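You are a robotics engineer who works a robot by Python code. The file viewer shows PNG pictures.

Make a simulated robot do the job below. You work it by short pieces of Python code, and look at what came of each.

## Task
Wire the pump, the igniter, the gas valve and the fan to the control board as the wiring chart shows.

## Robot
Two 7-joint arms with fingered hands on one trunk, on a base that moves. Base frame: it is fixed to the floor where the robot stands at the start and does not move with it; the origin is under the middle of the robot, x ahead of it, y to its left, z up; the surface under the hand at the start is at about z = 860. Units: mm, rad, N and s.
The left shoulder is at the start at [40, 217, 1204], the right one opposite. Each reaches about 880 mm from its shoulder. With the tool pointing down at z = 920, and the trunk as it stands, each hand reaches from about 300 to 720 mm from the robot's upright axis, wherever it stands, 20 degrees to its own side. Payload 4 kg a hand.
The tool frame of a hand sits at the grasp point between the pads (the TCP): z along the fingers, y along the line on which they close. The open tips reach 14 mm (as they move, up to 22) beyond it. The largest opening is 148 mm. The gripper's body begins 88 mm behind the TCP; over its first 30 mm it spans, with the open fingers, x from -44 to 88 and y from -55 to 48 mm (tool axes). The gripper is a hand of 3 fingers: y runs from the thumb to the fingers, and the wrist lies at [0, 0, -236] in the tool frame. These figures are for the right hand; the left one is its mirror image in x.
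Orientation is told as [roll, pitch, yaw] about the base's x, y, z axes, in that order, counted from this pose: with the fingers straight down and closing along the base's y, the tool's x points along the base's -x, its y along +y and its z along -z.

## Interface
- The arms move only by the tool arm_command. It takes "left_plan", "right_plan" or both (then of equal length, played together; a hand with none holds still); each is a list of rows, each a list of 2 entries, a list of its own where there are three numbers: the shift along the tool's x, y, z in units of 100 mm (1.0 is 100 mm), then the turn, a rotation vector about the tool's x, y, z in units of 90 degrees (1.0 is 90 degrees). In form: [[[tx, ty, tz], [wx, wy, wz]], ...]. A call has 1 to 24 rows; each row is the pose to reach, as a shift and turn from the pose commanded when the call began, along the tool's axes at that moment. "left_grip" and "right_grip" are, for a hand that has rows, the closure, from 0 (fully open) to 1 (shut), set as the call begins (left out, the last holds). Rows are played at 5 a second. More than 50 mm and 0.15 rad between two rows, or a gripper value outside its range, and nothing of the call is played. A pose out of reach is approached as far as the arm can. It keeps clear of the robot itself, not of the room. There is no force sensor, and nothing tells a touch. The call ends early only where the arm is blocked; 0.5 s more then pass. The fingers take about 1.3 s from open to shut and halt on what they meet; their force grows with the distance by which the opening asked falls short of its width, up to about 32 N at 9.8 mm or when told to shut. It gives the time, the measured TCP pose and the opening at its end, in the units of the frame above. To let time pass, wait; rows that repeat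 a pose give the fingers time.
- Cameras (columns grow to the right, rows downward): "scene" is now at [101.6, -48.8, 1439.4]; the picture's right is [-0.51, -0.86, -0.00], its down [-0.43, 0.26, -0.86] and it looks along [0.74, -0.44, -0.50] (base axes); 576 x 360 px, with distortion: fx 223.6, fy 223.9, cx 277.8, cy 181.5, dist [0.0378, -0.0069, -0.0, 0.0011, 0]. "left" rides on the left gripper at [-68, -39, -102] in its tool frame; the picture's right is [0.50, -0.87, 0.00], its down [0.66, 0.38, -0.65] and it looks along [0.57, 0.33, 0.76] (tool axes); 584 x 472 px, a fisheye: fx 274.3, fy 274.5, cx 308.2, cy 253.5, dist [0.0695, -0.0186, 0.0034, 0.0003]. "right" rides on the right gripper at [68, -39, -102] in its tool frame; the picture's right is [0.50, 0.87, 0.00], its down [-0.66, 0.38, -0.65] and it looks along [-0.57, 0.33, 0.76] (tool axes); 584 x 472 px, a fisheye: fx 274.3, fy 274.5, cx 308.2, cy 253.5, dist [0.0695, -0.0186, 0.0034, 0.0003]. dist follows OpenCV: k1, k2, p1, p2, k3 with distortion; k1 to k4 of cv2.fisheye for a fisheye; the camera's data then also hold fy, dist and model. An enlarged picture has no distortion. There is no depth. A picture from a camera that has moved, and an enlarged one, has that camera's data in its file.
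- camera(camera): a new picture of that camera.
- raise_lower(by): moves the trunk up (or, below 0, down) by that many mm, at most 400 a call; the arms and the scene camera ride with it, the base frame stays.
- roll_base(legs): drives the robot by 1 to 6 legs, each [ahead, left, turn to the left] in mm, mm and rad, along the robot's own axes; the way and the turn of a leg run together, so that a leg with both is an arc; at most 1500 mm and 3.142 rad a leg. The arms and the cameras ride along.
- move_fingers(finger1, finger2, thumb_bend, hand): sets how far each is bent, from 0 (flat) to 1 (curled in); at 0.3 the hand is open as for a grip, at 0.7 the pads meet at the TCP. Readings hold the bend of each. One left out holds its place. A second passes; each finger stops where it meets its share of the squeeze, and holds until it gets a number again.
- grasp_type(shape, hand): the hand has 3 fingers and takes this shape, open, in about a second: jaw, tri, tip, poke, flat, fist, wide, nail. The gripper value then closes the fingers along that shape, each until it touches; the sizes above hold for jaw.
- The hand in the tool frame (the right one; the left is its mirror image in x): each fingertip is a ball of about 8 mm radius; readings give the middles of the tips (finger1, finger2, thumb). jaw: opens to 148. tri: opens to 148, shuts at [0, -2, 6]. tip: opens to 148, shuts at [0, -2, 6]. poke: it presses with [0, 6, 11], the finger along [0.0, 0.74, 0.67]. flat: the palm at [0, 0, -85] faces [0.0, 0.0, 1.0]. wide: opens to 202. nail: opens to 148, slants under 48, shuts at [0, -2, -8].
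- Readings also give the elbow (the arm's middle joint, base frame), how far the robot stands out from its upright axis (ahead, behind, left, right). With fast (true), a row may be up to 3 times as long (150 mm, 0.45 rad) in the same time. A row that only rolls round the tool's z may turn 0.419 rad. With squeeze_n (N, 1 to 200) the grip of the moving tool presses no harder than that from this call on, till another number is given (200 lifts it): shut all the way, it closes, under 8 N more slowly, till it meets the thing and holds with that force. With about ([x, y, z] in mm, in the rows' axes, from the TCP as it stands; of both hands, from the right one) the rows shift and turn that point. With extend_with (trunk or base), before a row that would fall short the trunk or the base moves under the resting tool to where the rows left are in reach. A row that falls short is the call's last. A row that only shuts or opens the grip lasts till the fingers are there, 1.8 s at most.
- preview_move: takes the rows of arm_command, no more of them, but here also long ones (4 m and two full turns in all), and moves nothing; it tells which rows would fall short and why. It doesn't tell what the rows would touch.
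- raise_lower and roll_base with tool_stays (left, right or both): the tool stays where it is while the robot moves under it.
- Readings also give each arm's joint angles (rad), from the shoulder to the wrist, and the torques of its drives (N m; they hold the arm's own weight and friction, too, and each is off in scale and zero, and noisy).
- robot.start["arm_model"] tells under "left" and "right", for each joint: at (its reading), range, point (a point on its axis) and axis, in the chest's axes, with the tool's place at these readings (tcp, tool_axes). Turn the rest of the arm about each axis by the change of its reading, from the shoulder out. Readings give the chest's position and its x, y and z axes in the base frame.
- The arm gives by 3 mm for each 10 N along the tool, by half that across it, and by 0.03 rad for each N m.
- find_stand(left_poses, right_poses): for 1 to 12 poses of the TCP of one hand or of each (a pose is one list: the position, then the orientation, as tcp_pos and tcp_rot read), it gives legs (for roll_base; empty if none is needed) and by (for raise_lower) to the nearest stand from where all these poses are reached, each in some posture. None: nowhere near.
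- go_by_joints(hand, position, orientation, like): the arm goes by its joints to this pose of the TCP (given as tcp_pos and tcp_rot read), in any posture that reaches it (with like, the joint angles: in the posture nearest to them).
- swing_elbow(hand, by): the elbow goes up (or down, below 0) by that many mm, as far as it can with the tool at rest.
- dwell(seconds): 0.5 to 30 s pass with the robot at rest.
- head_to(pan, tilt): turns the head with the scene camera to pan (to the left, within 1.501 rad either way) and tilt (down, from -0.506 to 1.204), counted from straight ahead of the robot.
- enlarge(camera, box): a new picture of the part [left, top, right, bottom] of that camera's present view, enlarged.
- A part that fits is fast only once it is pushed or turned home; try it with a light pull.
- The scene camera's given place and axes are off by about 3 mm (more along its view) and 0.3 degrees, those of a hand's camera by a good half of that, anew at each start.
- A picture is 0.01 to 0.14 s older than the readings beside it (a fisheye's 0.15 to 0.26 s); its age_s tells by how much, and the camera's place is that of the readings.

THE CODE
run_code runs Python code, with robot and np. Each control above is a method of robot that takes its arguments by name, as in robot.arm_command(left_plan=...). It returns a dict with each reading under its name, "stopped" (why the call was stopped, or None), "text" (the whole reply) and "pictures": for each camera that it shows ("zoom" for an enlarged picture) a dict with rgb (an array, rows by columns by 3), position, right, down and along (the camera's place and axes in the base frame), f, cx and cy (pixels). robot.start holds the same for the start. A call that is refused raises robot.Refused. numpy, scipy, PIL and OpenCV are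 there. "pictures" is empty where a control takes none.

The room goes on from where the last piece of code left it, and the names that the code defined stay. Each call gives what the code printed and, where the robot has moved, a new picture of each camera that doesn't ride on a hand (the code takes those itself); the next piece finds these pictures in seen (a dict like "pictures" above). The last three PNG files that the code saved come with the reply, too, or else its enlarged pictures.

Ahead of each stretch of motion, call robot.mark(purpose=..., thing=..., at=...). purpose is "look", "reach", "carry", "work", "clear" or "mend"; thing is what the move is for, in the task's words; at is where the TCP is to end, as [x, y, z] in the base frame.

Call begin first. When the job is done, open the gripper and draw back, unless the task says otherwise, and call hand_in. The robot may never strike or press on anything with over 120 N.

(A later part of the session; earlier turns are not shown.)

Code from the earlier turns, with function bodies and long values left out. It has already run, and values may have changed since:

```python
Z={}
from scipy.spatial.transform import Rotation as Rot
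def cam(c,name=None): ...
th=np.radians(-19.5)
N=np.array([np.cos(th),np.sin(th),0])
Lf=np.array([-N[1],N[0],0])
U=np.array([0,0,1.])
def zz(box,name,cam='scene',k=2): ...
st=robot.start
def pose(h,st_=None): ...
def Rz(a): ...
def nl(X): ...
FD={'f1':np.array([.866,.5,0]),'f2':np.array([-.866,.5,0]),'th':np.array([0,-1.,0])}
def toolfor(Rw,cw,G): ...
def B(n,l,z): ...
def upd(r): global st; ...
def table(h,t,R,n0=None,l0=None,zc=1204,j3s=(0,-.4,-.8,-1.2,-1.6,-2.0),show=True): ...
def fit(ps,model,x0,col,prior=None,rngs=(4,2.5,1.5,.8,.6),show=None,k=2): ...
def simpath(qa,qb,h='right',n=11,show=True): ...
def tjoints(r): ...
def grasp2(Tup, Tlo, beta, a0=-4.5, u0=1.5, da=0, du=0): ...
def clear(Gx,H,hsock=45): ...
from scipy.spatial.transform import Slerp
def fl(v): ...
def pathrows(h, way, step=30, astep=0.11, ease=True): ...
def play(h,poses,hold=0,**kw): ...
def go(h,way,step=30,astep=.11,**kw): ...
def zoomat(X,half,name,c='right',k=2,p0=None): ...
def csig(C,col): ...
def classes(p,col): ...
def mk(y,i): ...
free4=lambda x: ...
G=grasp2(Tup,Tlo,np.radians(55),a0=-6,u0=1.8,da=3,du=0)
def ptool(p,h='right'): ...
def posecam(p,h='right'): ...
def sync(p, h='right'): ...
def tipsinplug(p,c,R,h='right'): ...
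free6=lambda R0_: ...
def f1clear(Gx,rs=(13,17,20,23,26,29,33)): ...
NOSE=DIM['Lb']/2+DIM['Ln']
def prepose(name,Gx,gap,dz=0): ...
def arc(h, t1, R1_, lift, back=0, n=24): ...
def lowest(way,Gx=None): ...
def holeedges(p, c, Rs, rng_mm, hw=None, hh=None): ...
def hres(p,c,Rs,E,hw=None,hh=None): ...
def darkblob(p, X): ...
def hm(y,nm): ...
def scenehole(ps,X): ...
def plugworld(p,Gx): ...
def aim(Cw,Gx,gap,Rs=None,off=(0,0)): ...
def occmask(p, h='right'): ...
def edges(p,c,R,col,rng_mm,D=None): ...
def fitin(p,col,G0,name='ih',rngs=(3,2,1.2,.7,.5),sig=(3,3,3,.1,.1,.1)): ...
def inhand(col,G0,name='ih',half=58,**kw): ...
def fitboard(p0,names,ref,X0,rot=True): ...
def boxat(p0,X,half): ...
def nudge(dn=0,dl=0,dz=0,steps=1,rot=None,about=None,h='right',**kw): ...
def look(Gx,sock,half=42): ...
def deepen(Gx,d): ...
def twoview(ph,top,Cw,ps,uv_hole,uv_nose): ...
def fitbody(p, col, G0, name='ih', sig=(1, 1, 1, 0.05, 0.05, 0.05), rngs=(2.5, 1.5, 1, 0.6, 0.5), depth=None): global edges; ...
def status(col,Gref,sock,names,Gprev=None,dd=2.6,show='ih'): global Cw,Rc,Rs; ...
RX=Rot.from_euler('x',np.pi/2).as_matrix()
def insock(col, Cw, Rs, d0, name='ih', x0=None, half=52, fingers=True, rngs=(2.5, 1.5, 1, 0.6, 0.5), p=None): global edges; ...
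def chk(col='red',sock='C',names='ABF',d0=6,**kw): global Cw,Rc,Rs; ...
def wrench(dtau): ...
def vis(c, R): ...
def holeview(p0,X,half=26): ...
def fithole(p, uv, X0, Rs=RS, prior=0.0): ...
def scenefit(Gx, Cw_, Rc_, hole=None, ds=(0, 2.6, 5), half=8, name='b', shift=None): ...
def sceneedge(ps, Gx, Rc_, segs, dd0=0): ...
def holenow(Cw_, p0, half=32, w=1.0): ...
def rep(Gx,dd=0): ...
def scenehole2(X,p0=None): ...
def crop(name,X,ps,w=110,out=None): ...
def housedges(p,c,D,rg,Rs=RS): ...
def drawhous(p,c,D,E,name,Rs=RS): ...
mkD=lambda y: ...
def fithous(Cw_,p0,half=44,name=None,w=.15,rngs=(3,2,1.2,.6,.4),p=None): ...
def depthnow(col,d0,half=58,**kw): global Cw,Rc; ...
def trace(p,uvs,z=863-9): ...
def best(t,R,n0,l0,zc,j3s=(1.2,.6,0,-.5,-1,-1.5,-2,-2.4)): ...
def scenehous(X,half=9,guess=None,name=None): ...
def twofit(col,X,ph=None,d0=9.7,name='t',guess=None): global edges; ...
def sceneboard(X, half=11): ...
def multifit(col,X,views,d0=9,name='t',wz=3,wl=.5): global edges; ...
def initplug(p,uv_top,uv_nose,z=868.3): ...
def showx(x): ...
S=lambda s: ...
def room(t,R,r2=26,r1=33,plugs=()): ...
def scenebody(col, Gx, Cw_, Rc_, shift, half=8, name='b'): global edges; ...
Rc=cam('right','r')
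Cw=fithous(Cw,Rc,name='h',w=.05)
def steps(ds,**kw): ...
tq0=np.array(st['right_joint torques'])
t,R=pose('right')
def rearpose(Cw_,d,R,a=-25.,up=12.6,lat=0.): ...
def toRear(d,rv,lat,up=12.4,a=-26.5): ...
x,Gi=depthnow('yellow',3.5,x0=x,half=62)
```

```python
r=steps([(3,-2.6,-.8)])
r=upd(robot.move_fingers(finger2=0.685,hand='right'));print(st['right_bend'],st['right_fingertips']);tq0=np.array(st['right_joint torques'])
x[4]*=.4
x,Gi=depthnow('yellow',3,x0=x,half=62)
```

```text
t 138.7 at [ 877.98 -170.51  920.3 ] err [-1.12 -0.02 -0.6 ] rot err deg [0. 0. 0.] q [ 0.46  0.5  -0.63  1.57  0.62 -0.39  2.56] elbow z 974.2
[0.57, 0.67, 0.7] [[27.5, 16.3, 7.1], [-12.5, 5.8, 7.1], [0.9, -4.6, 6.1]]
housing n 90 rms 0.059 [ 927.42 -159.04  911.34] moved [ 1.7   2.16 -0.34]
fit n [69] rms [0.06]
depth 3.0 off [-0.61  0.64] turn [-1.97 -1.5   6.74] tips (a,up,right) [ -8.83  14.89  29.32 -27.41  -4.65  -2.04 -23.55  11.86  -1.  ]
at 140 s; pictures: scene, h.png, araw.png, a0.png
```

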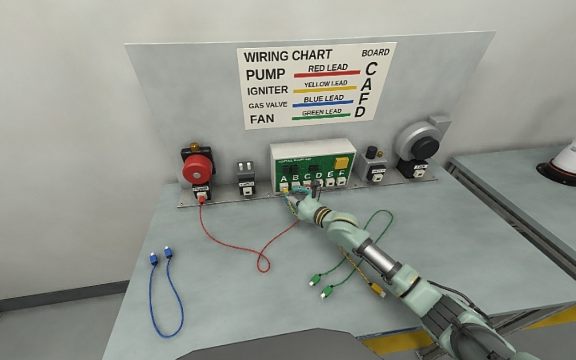

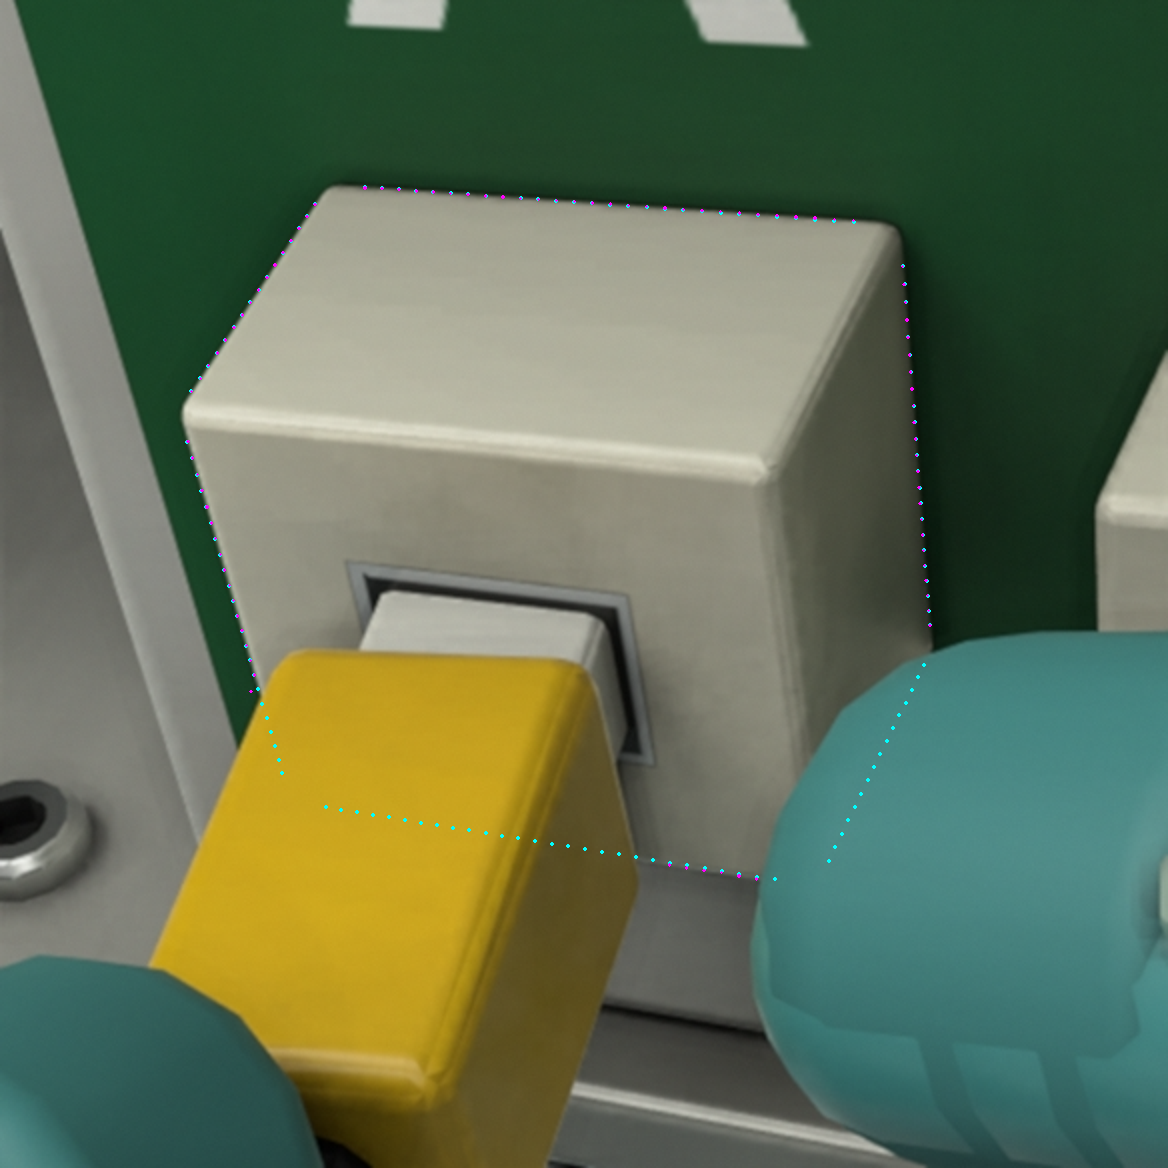

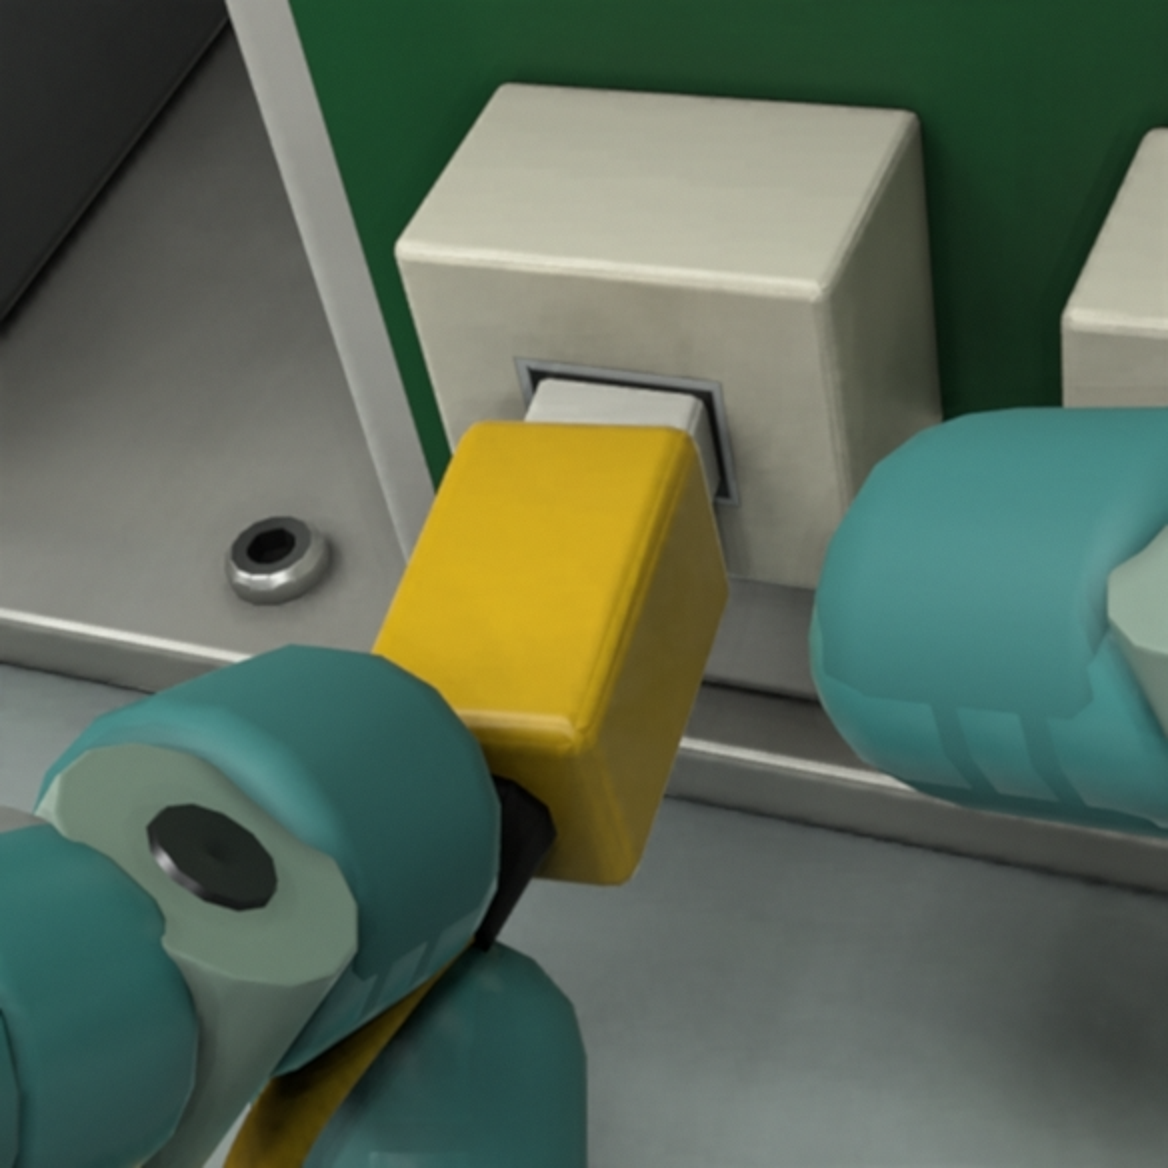

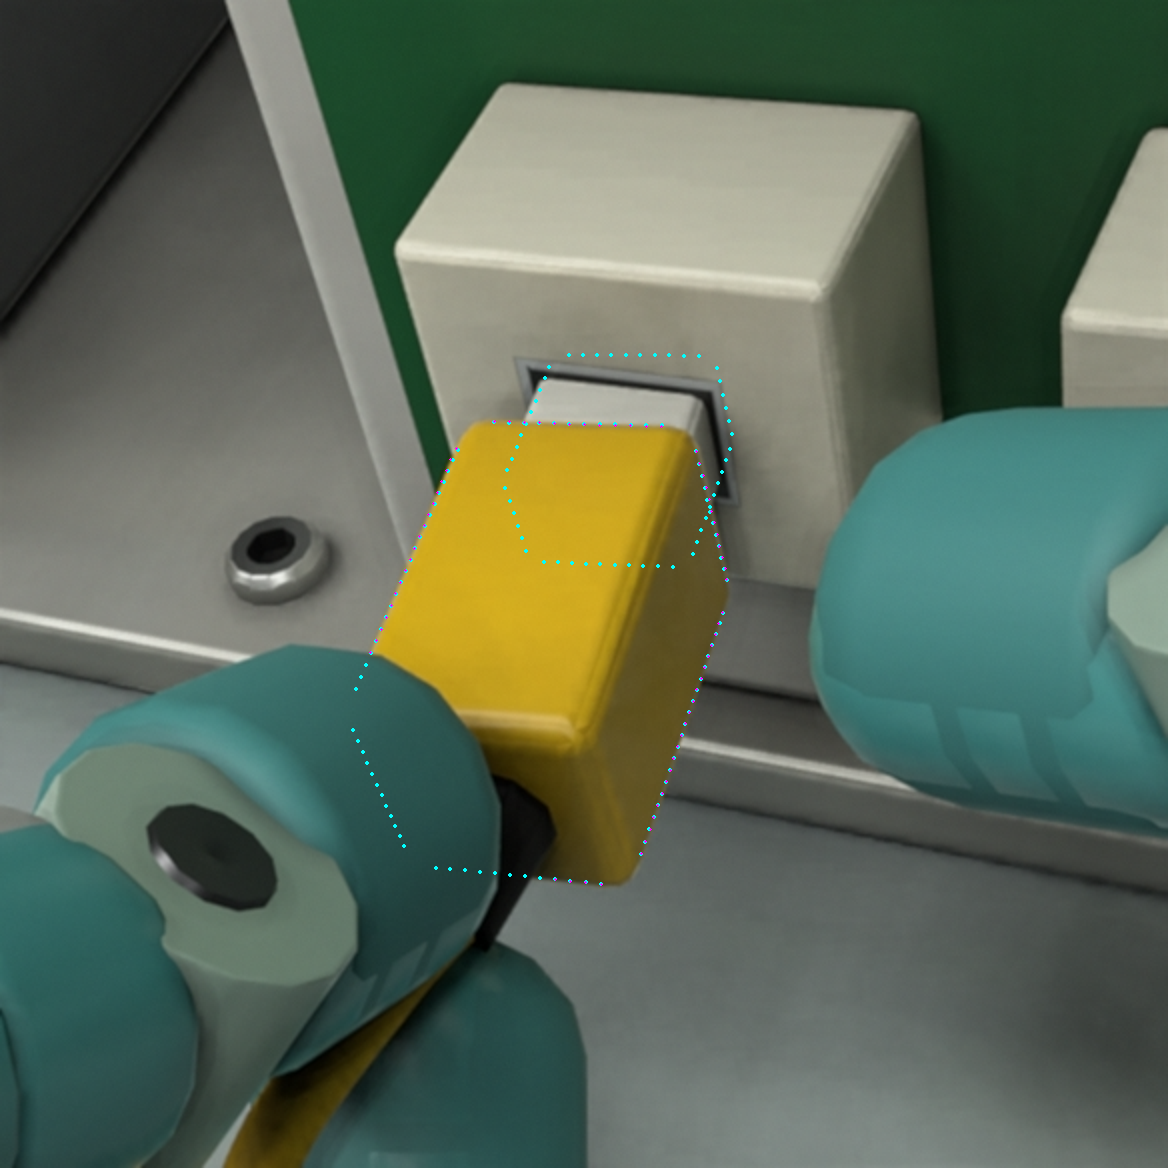

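```python
robot.mark(purpose='work',thing='yellow plug: press it home in board socket A',at=fl(pose('right')[0]+N*12+Lf*5))
r=steps([(2,3.5,.3),(5,5.3,.3),(9.5,5.5,0),(14,5.5,-.3),(18,5.5,-.6)]);print(st['right_fingertips'],'force',wrench(np.array(st['right_joint torques'])-tq0))
x,Gi=depthnow('yellow',9,half=62)
```

```text
t 141.8 at [ 889.19 -163.24  922.4 ] err [-5.48  1.37  2.4 ] rot err deg [ 0.22 -0.22  0.34] q [ 0.5   0.48 -0.67  1.5   0.65 -0.37  2.54] elbow z 980.3
[[27.5, 16.3, 7.1], [-12.7, 7.7, 6.0], [0.7, -4.8, 4.9]] force [15.14 -0.87 -1.86]
housing n 73 rms 0.042 [ 926.51 -161.38  911.6 ] moved [-0.9  -2.34  0.26]
fit n [65] rms [0.05]
depth 9.6 off [-0.56  0.63] turn [-3.28  0.56  0.51] tips (a,up,right) [ -0.78  14.83  25.62 -22.66  -6.06  -2.24 -19.92  12.09  -2.57]
at 142 s; pictures: scene, h.png, araw.png, a0.png
```

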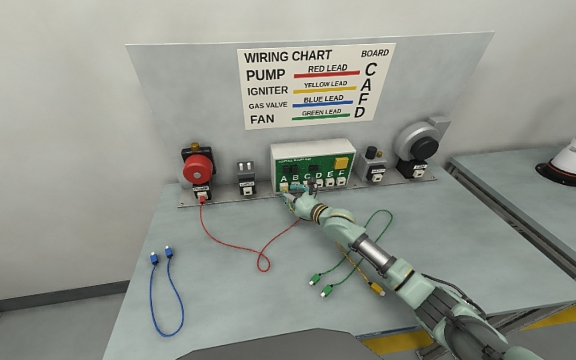

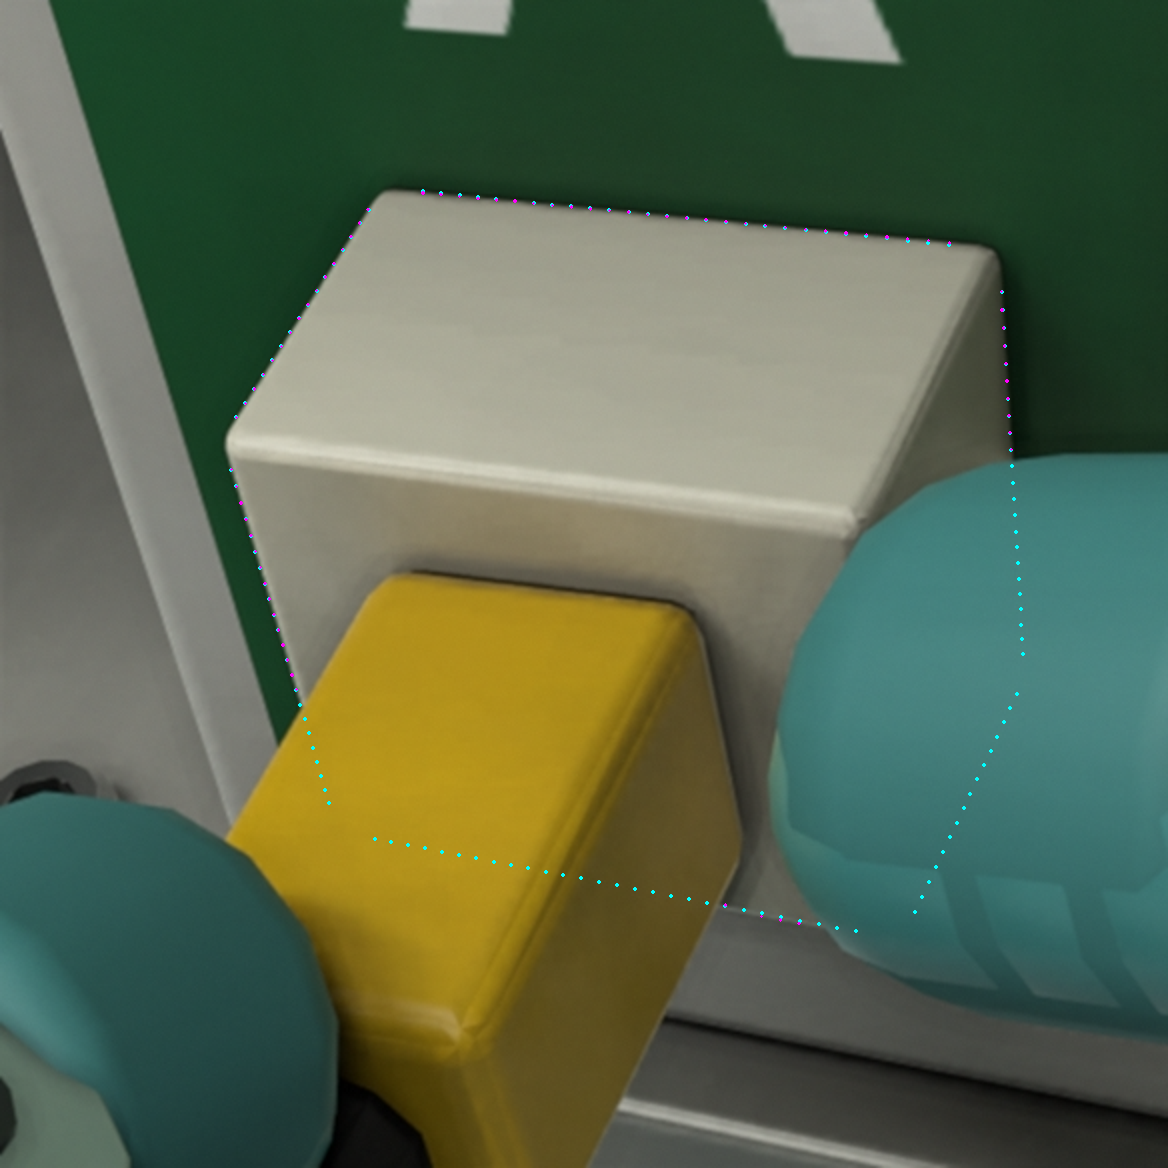

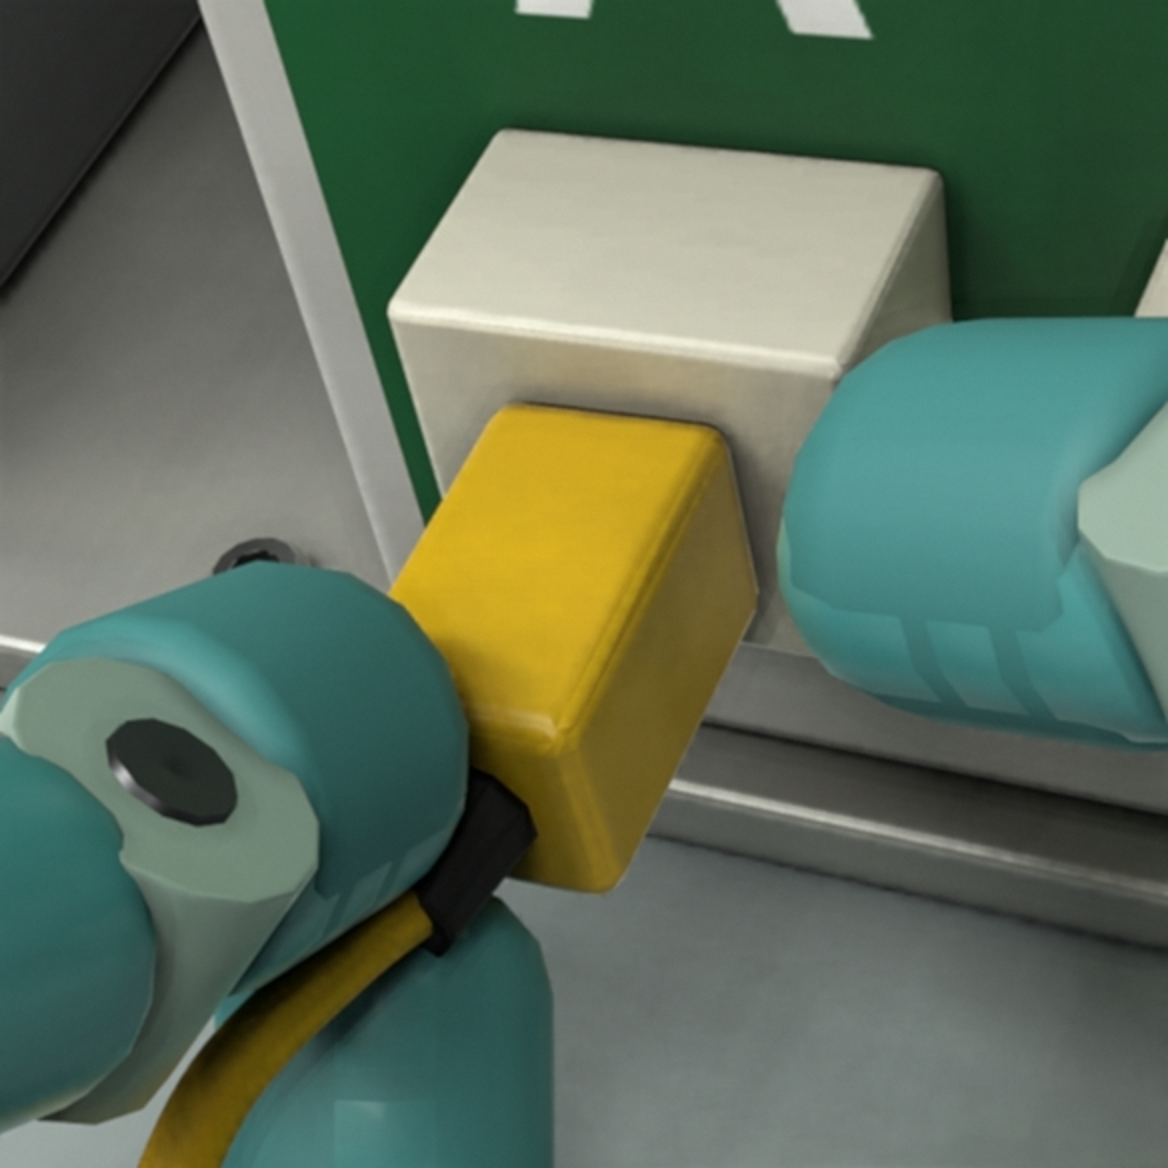

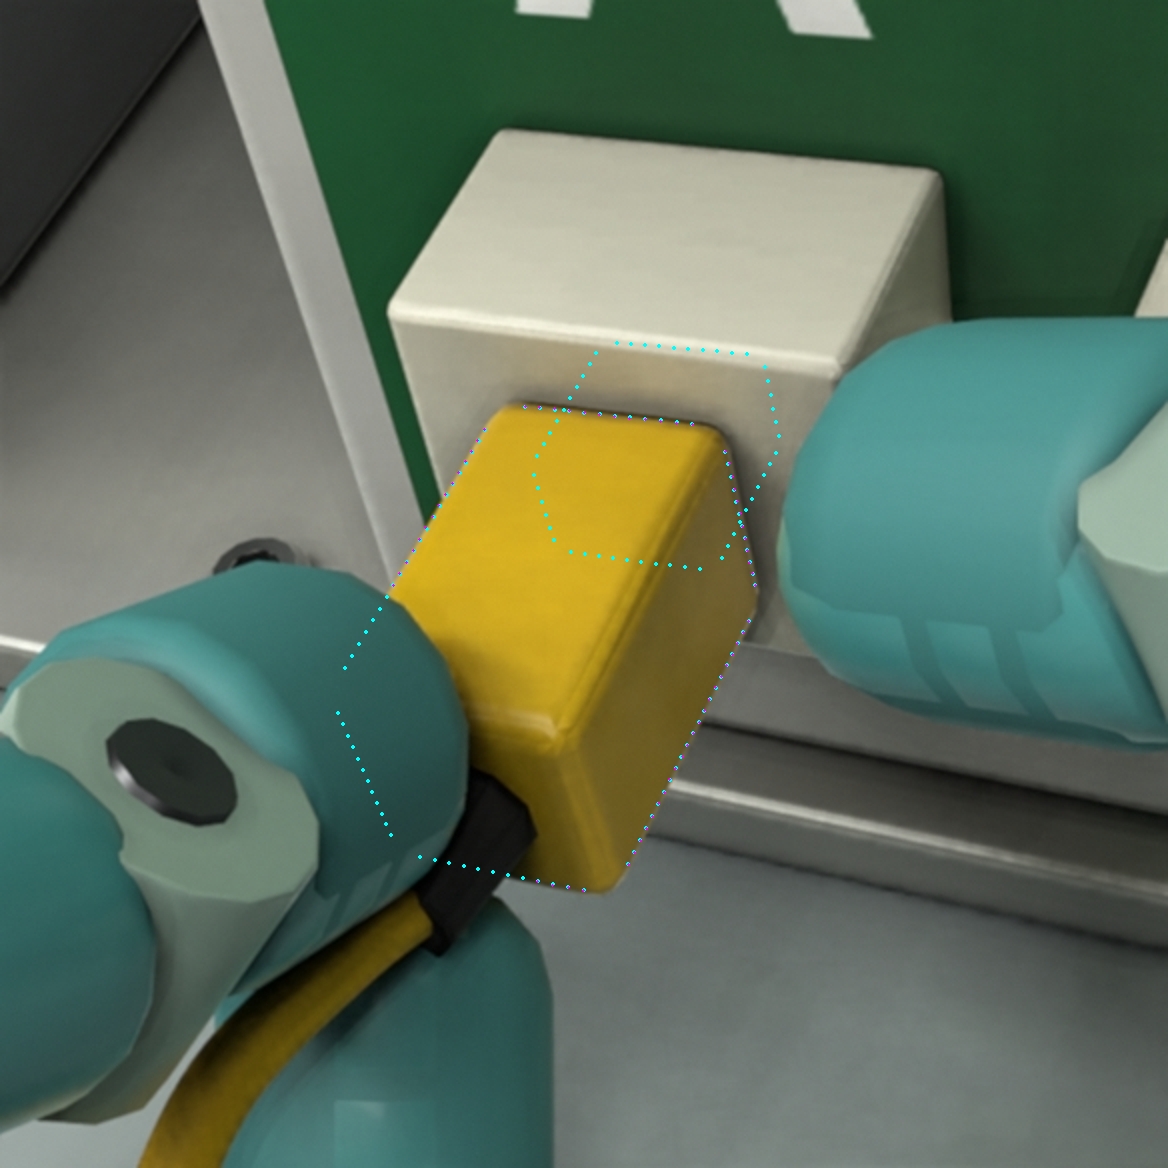

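```python
robot.mark(purpose='work',thing='yellow plug in socket A: light pull to check it',at=fl(pose('right')[0]-N*7))
r=nudge(dn=-14,dz=.6,steps=3);print(st['right_fingertips'],'force',wrench(np.array(st['right_joint torques'])-tq0))
x,Gi=depthnow('yellow',10,half=62)
if x[0]+x[2]*.9>9.3:
    robot.mark(purpose='clear',thing='yellow plug in socket A',at=fl(pose('right')[0]+B(-50,-70,25)))
    r=upd(robot.move_fingers(finger2=0.56,hand='right'));print(st['right_fingertips'])
zz([270,165,430,320],'b');cam('right','r');
```

```text
t 143.0 at [ 884.46 -163.65  921.7 ] err [ 9.26 -0.4  -1.3 ] rot err deg [-0.22  0.08 -0.5 ] q [ 0.47  0.47 -0.63  1.55  0.63 -0.4   2.55] elbow z 972.8
[[27.5, 16.3, 7.1], [-9.9, 7.1, 6.9], [-0.4, -6.4, 6.2]] force [-4.77 -0.68 -0.29]
housing n 73 rms 0.029 [ 926.11 -159.58  911.38] moved [-0.41  1.8  -0.22]
fit n [67] rms [0.05]
depth 9.2 off [-0.74  0.79] turn [-3.37  1.05  1.77] tips (a,up,right) [ -5.46  14.55  26.35 -24.45  -4.38  -1.3  -23.45  11.77  -4.68]
[[27.5, 16.3, 7.1], [-28.9, 17.2, 5.8], [-0.4, -6.4, 6.2]]
at 144 s; pictures: scene, a0.png, b.png, r.png
```

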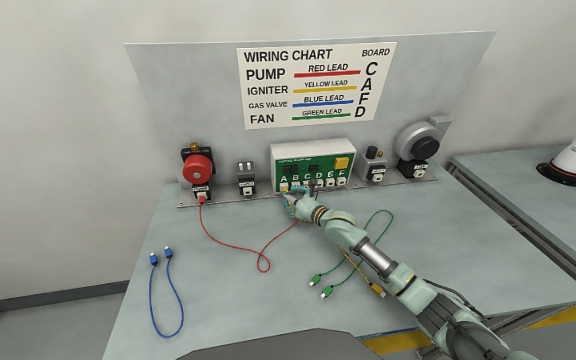

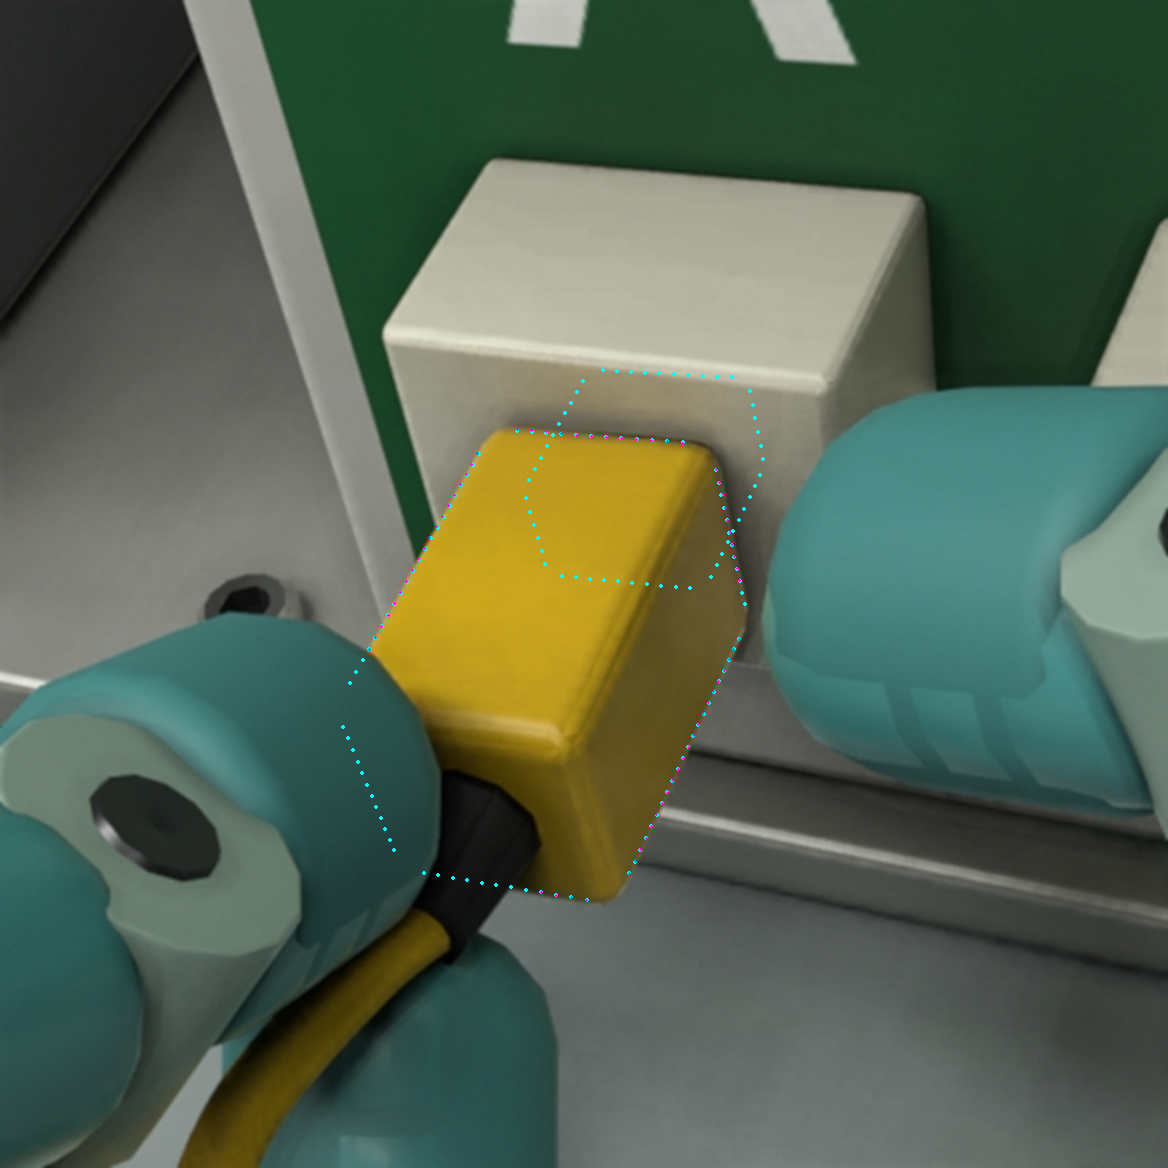

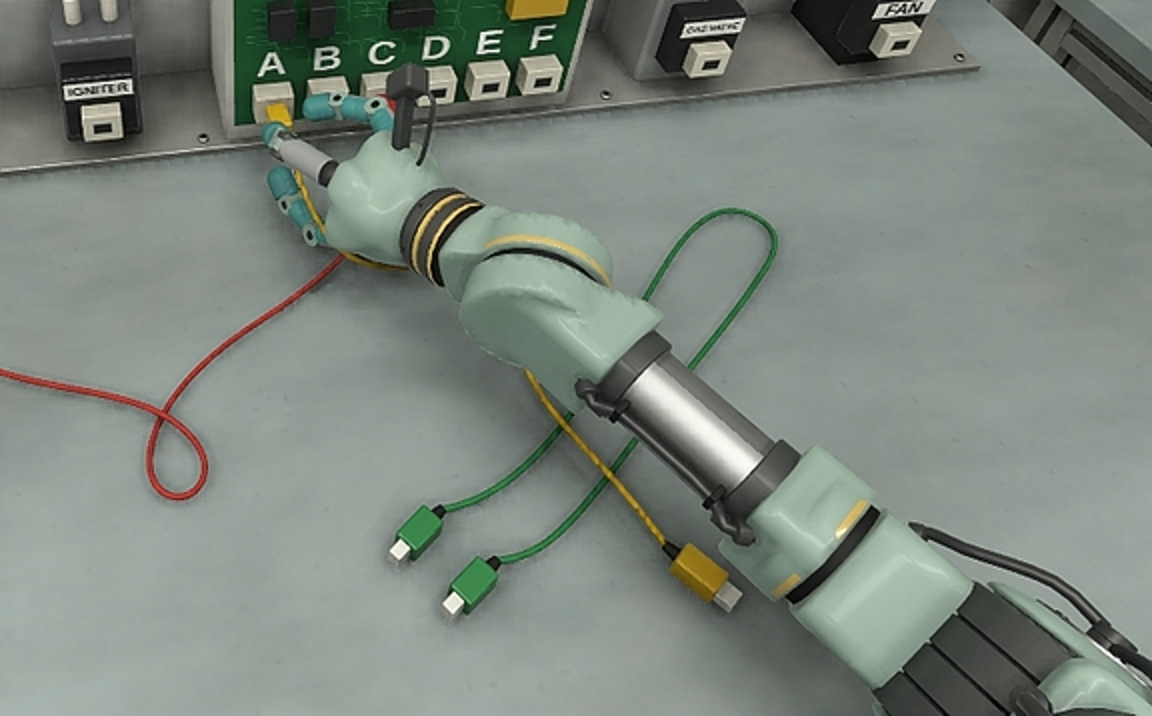

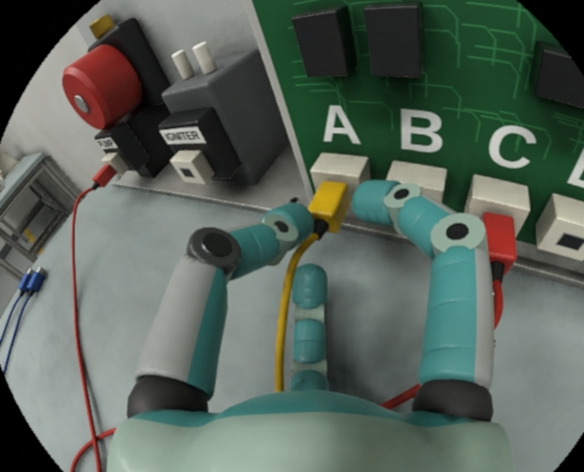

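```python
t,R=pose('right')
way=[(t+B(-7,0,3.5),R),(t+B(-18,-20,13),R),(t+B(-30,-50,26),R),(t+B(-45,-80,45),R),(t+B(-62,-100,72),R)]
for w in way[1:4]:room(*w,r2=33,plugs=(-250,))
r=play('right',way);print(r['stopped'])
zz([270,165,430,320],'b');cam('right','r');zoomat(B(560,-360,860),14,'a','scene')
```

```text
{'bench': (21.9, 'f2'), 'face': (45.3, 'f1'), 'housings': (34.7, 'f1'), 'plug-250': (26.9, 'f1')}
{'bench': (34.9, 'f2'), 'face': (57.3, 'f1'), 'housings': (51.3, 'f1'), 'plug-250': (30.2, 'f1')}
{'bench': (53.9, 'f2'), 'face': (72.3, 'f1'), 'housings': (74.6, 'f1'), 'plug-250': (34.6, 'f2')}
t 145.7 at [ 820.64 -264.43  990.2 ] err [ 0.14  0.87 -2.4 ] rot err deg [-0.02  0.04 -0.04] q [ 0.34  0.81 -0.5   1.88  0.81 -0.48  2.64] elbow z 1021.1
None
at 146 s; pictures: scene, b.png, r.png, a.png
```

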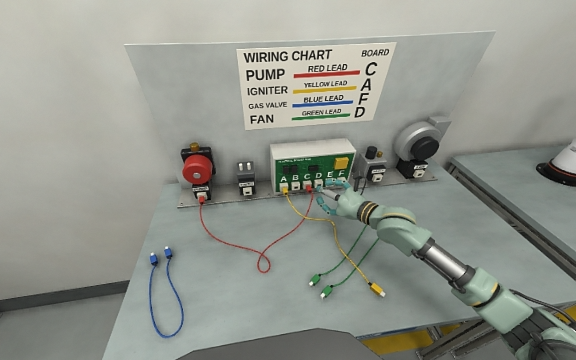

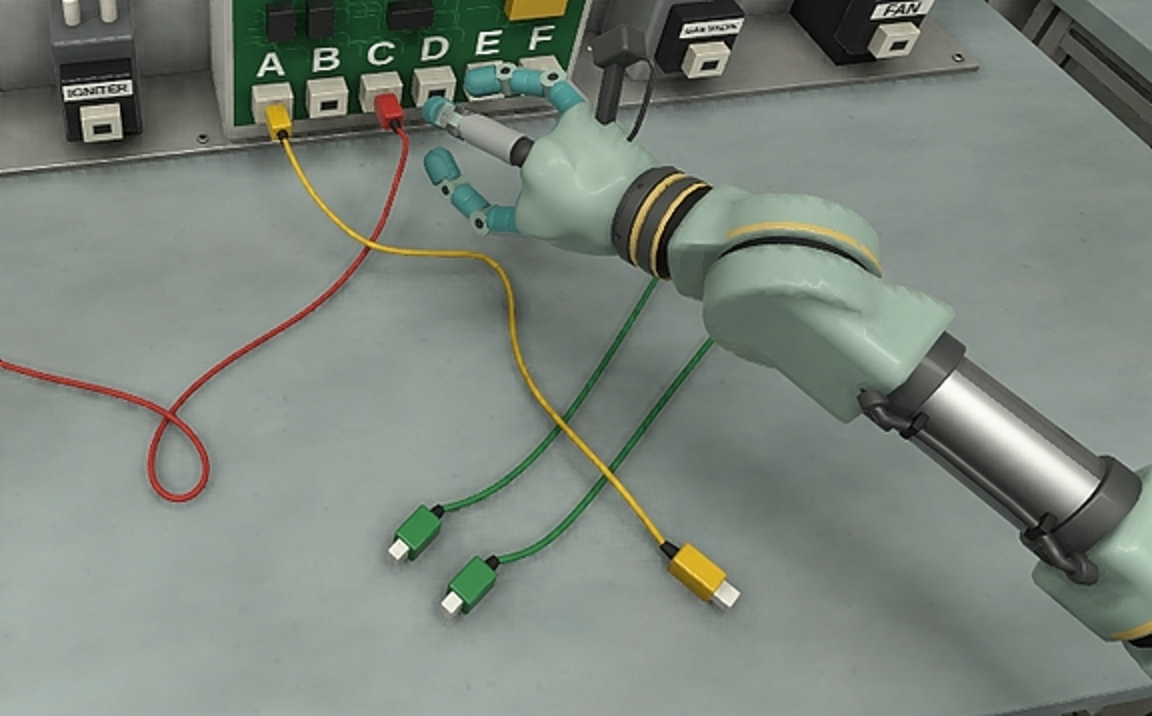

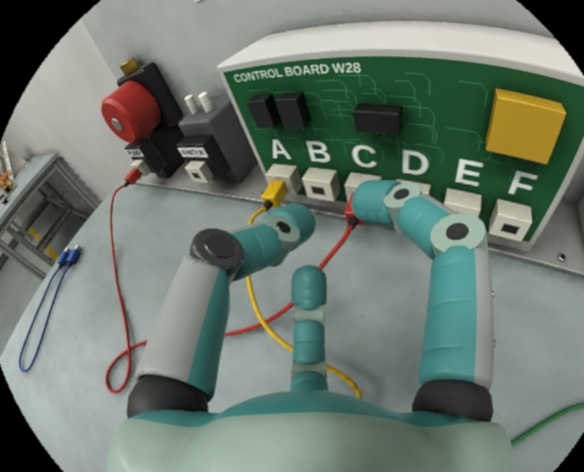

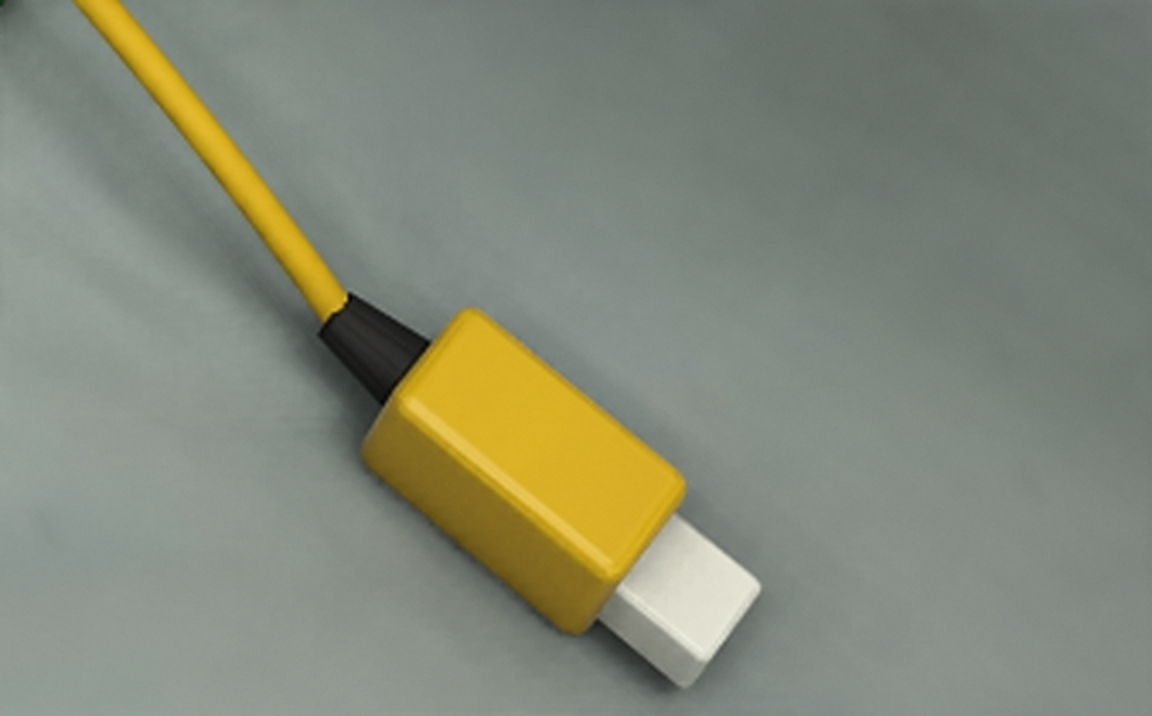

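```python
x,Gi=depthnow('yellow',10,half=36)
ps=Z['a'];flat4=lambda x:(np.array(x[:3]),Rz(x[3])@RX)
xs=fit([ps],flat4,initplug(ps,(543,440),(690,585),859.7),'yellow',show='b',prior=lambda y:[(y[2]-859.7)*20]);showx(xs)
cw=xs[:3]+B(4.7,10.5,9.3);yw=xs[3]
tp,Rp=toolfor(Rz(yw),cw+Rz(yw)[:,1]*2.2,G);q0=np.array(st['right_joint angles'])
print('pick');table('right',tp,Rp,j3s=(-1.6,-1.9,-2.2))
XM=tp+U*70+Rz(yw)[:,1]*-25-Rz(yw)[:,0]*25;RM=Rz(np.radians(-20))@Rp
sols=[s_ for s_ in table('right',XM,RM,j3s=(-2.0,)) if s_[0][5]>0];qM=sols[0][0];simpath(q0,qM)
print(vis(RM.T@(cw-XM),RM.T@Rz(yw)))
```

```text
housing n 101 rms 0.077 [ 926.73 -159.82  912.41] moved [ 0.62 -0.24  1.03]
fit n [80] rms [0.05]
depth 9.7 off [-0.31  0.1 ] turn [-2.4   0.21  3.11] tips (a,up,right) [ -75.7    79.73  124.89 -102.16   40.93   93.61  -93.     76.79   93.48]
fit n [79] rms [0.16]
[ 549.83 -349.02  859.7 ] yaw -146.6
pick
    [ 1.27  0.58 -1.9   1.36  2.77 -2.52 -1.07] margin 0.09 elbow [ 566. -427. 1157.]
    [ 1.27  0.58 -1.9   1.36 -2.37  2.52  0.07] margin 0.35 elbow [ 566. -426. 1157.]
    [ 1.42  0.51 -2.2   1.36  2.72 -2.19 -1.35] margin 0.14 elbow [ 586. -408. 1194.]
    [ 1.42  0.51 -2.2   1.36 -1.97  2.19  0.24] margin 0.37 elbow [ 586. -408. 1194.]
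    [ 1.47  0.62 -2.    1.38  3.03 -2.37 -0.96] margin -0.17 elbow [ 571. -442. 1215.]
    [ 1.47  0.62 -2.    1.38 -1.89  2.37  0.4 ] margin 0.49 elbow [ 571. -442. 1215.]
0.0 [ 819. -262.  993.] z [ 0.85  0.47 -0.24] wrist [ 619. -373. 1049.] elbow [ 374. -506. 1022.] dev 0
0.1 [ 834. -219. 1038.] z [ 0.83  0.55 -0.03] wrist [ 637. -349. 1044.] elbow [ 402. -498. 1028.] dev 56
0.2 [ 823. -166. 1075.] z [0.72 0.68 0.14] wrist [ 654. -327. 1041.] elbow [ 428. -491. 1038.] dev 121
0.3 [ 788. -111. 1094.] z [0.5  0.83 0.23] wrist [ 669. -307. 1040.] elbow [ 453. -483. 1051.] dev 184
0.4 [ 736.  -66. 1088.] z [0.22 0.95 0.2 ] wrist [ 683. -290. 1039.] elbow [ 477. -476. 1067.] dev 232
0.5 [ 677.  -44. 1058.] z [-0.09  0.99  0.07] wrist [ 697. -278. 1040.] elbow [ 499. -470. 1086.] dev 256
0.6 [ 623.  -54. 1012.] z [-0.37  0.92 -0.13] wrist [ 710. -270. 1043.] elbow [ 518. -463. 1107.] dev 248
0.7 [585. -95. 966.] z [-0.59  0.73 -0.35] wrist [ 724. -268. 1048.] elbow [ 536. -457. 1131.] dev 210
0.8 [ 567. -162.  935.] z [-0.72  0.46 -0.51] wrist [ 737. -271. 1056.] elbow [ 551. -452. 1157.] dev 150
0.9 [ 566. -239.  928.] z [-0.79  0.17 -0.59] wrist [ 752. -279. 1067.] elbow [ 562. -447. 1185.] dev 76
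1.0 [ 575. -312.  948.] z [-0.82 -0.08 -0.57] wrist [ 767. -293. 1083.] elbow [ 571. -442. 1215.] dev 0
(np.float64(1.0), array([227., 152.]))
at 146 s; pictures: araw.png, a0.png, b0.png
```

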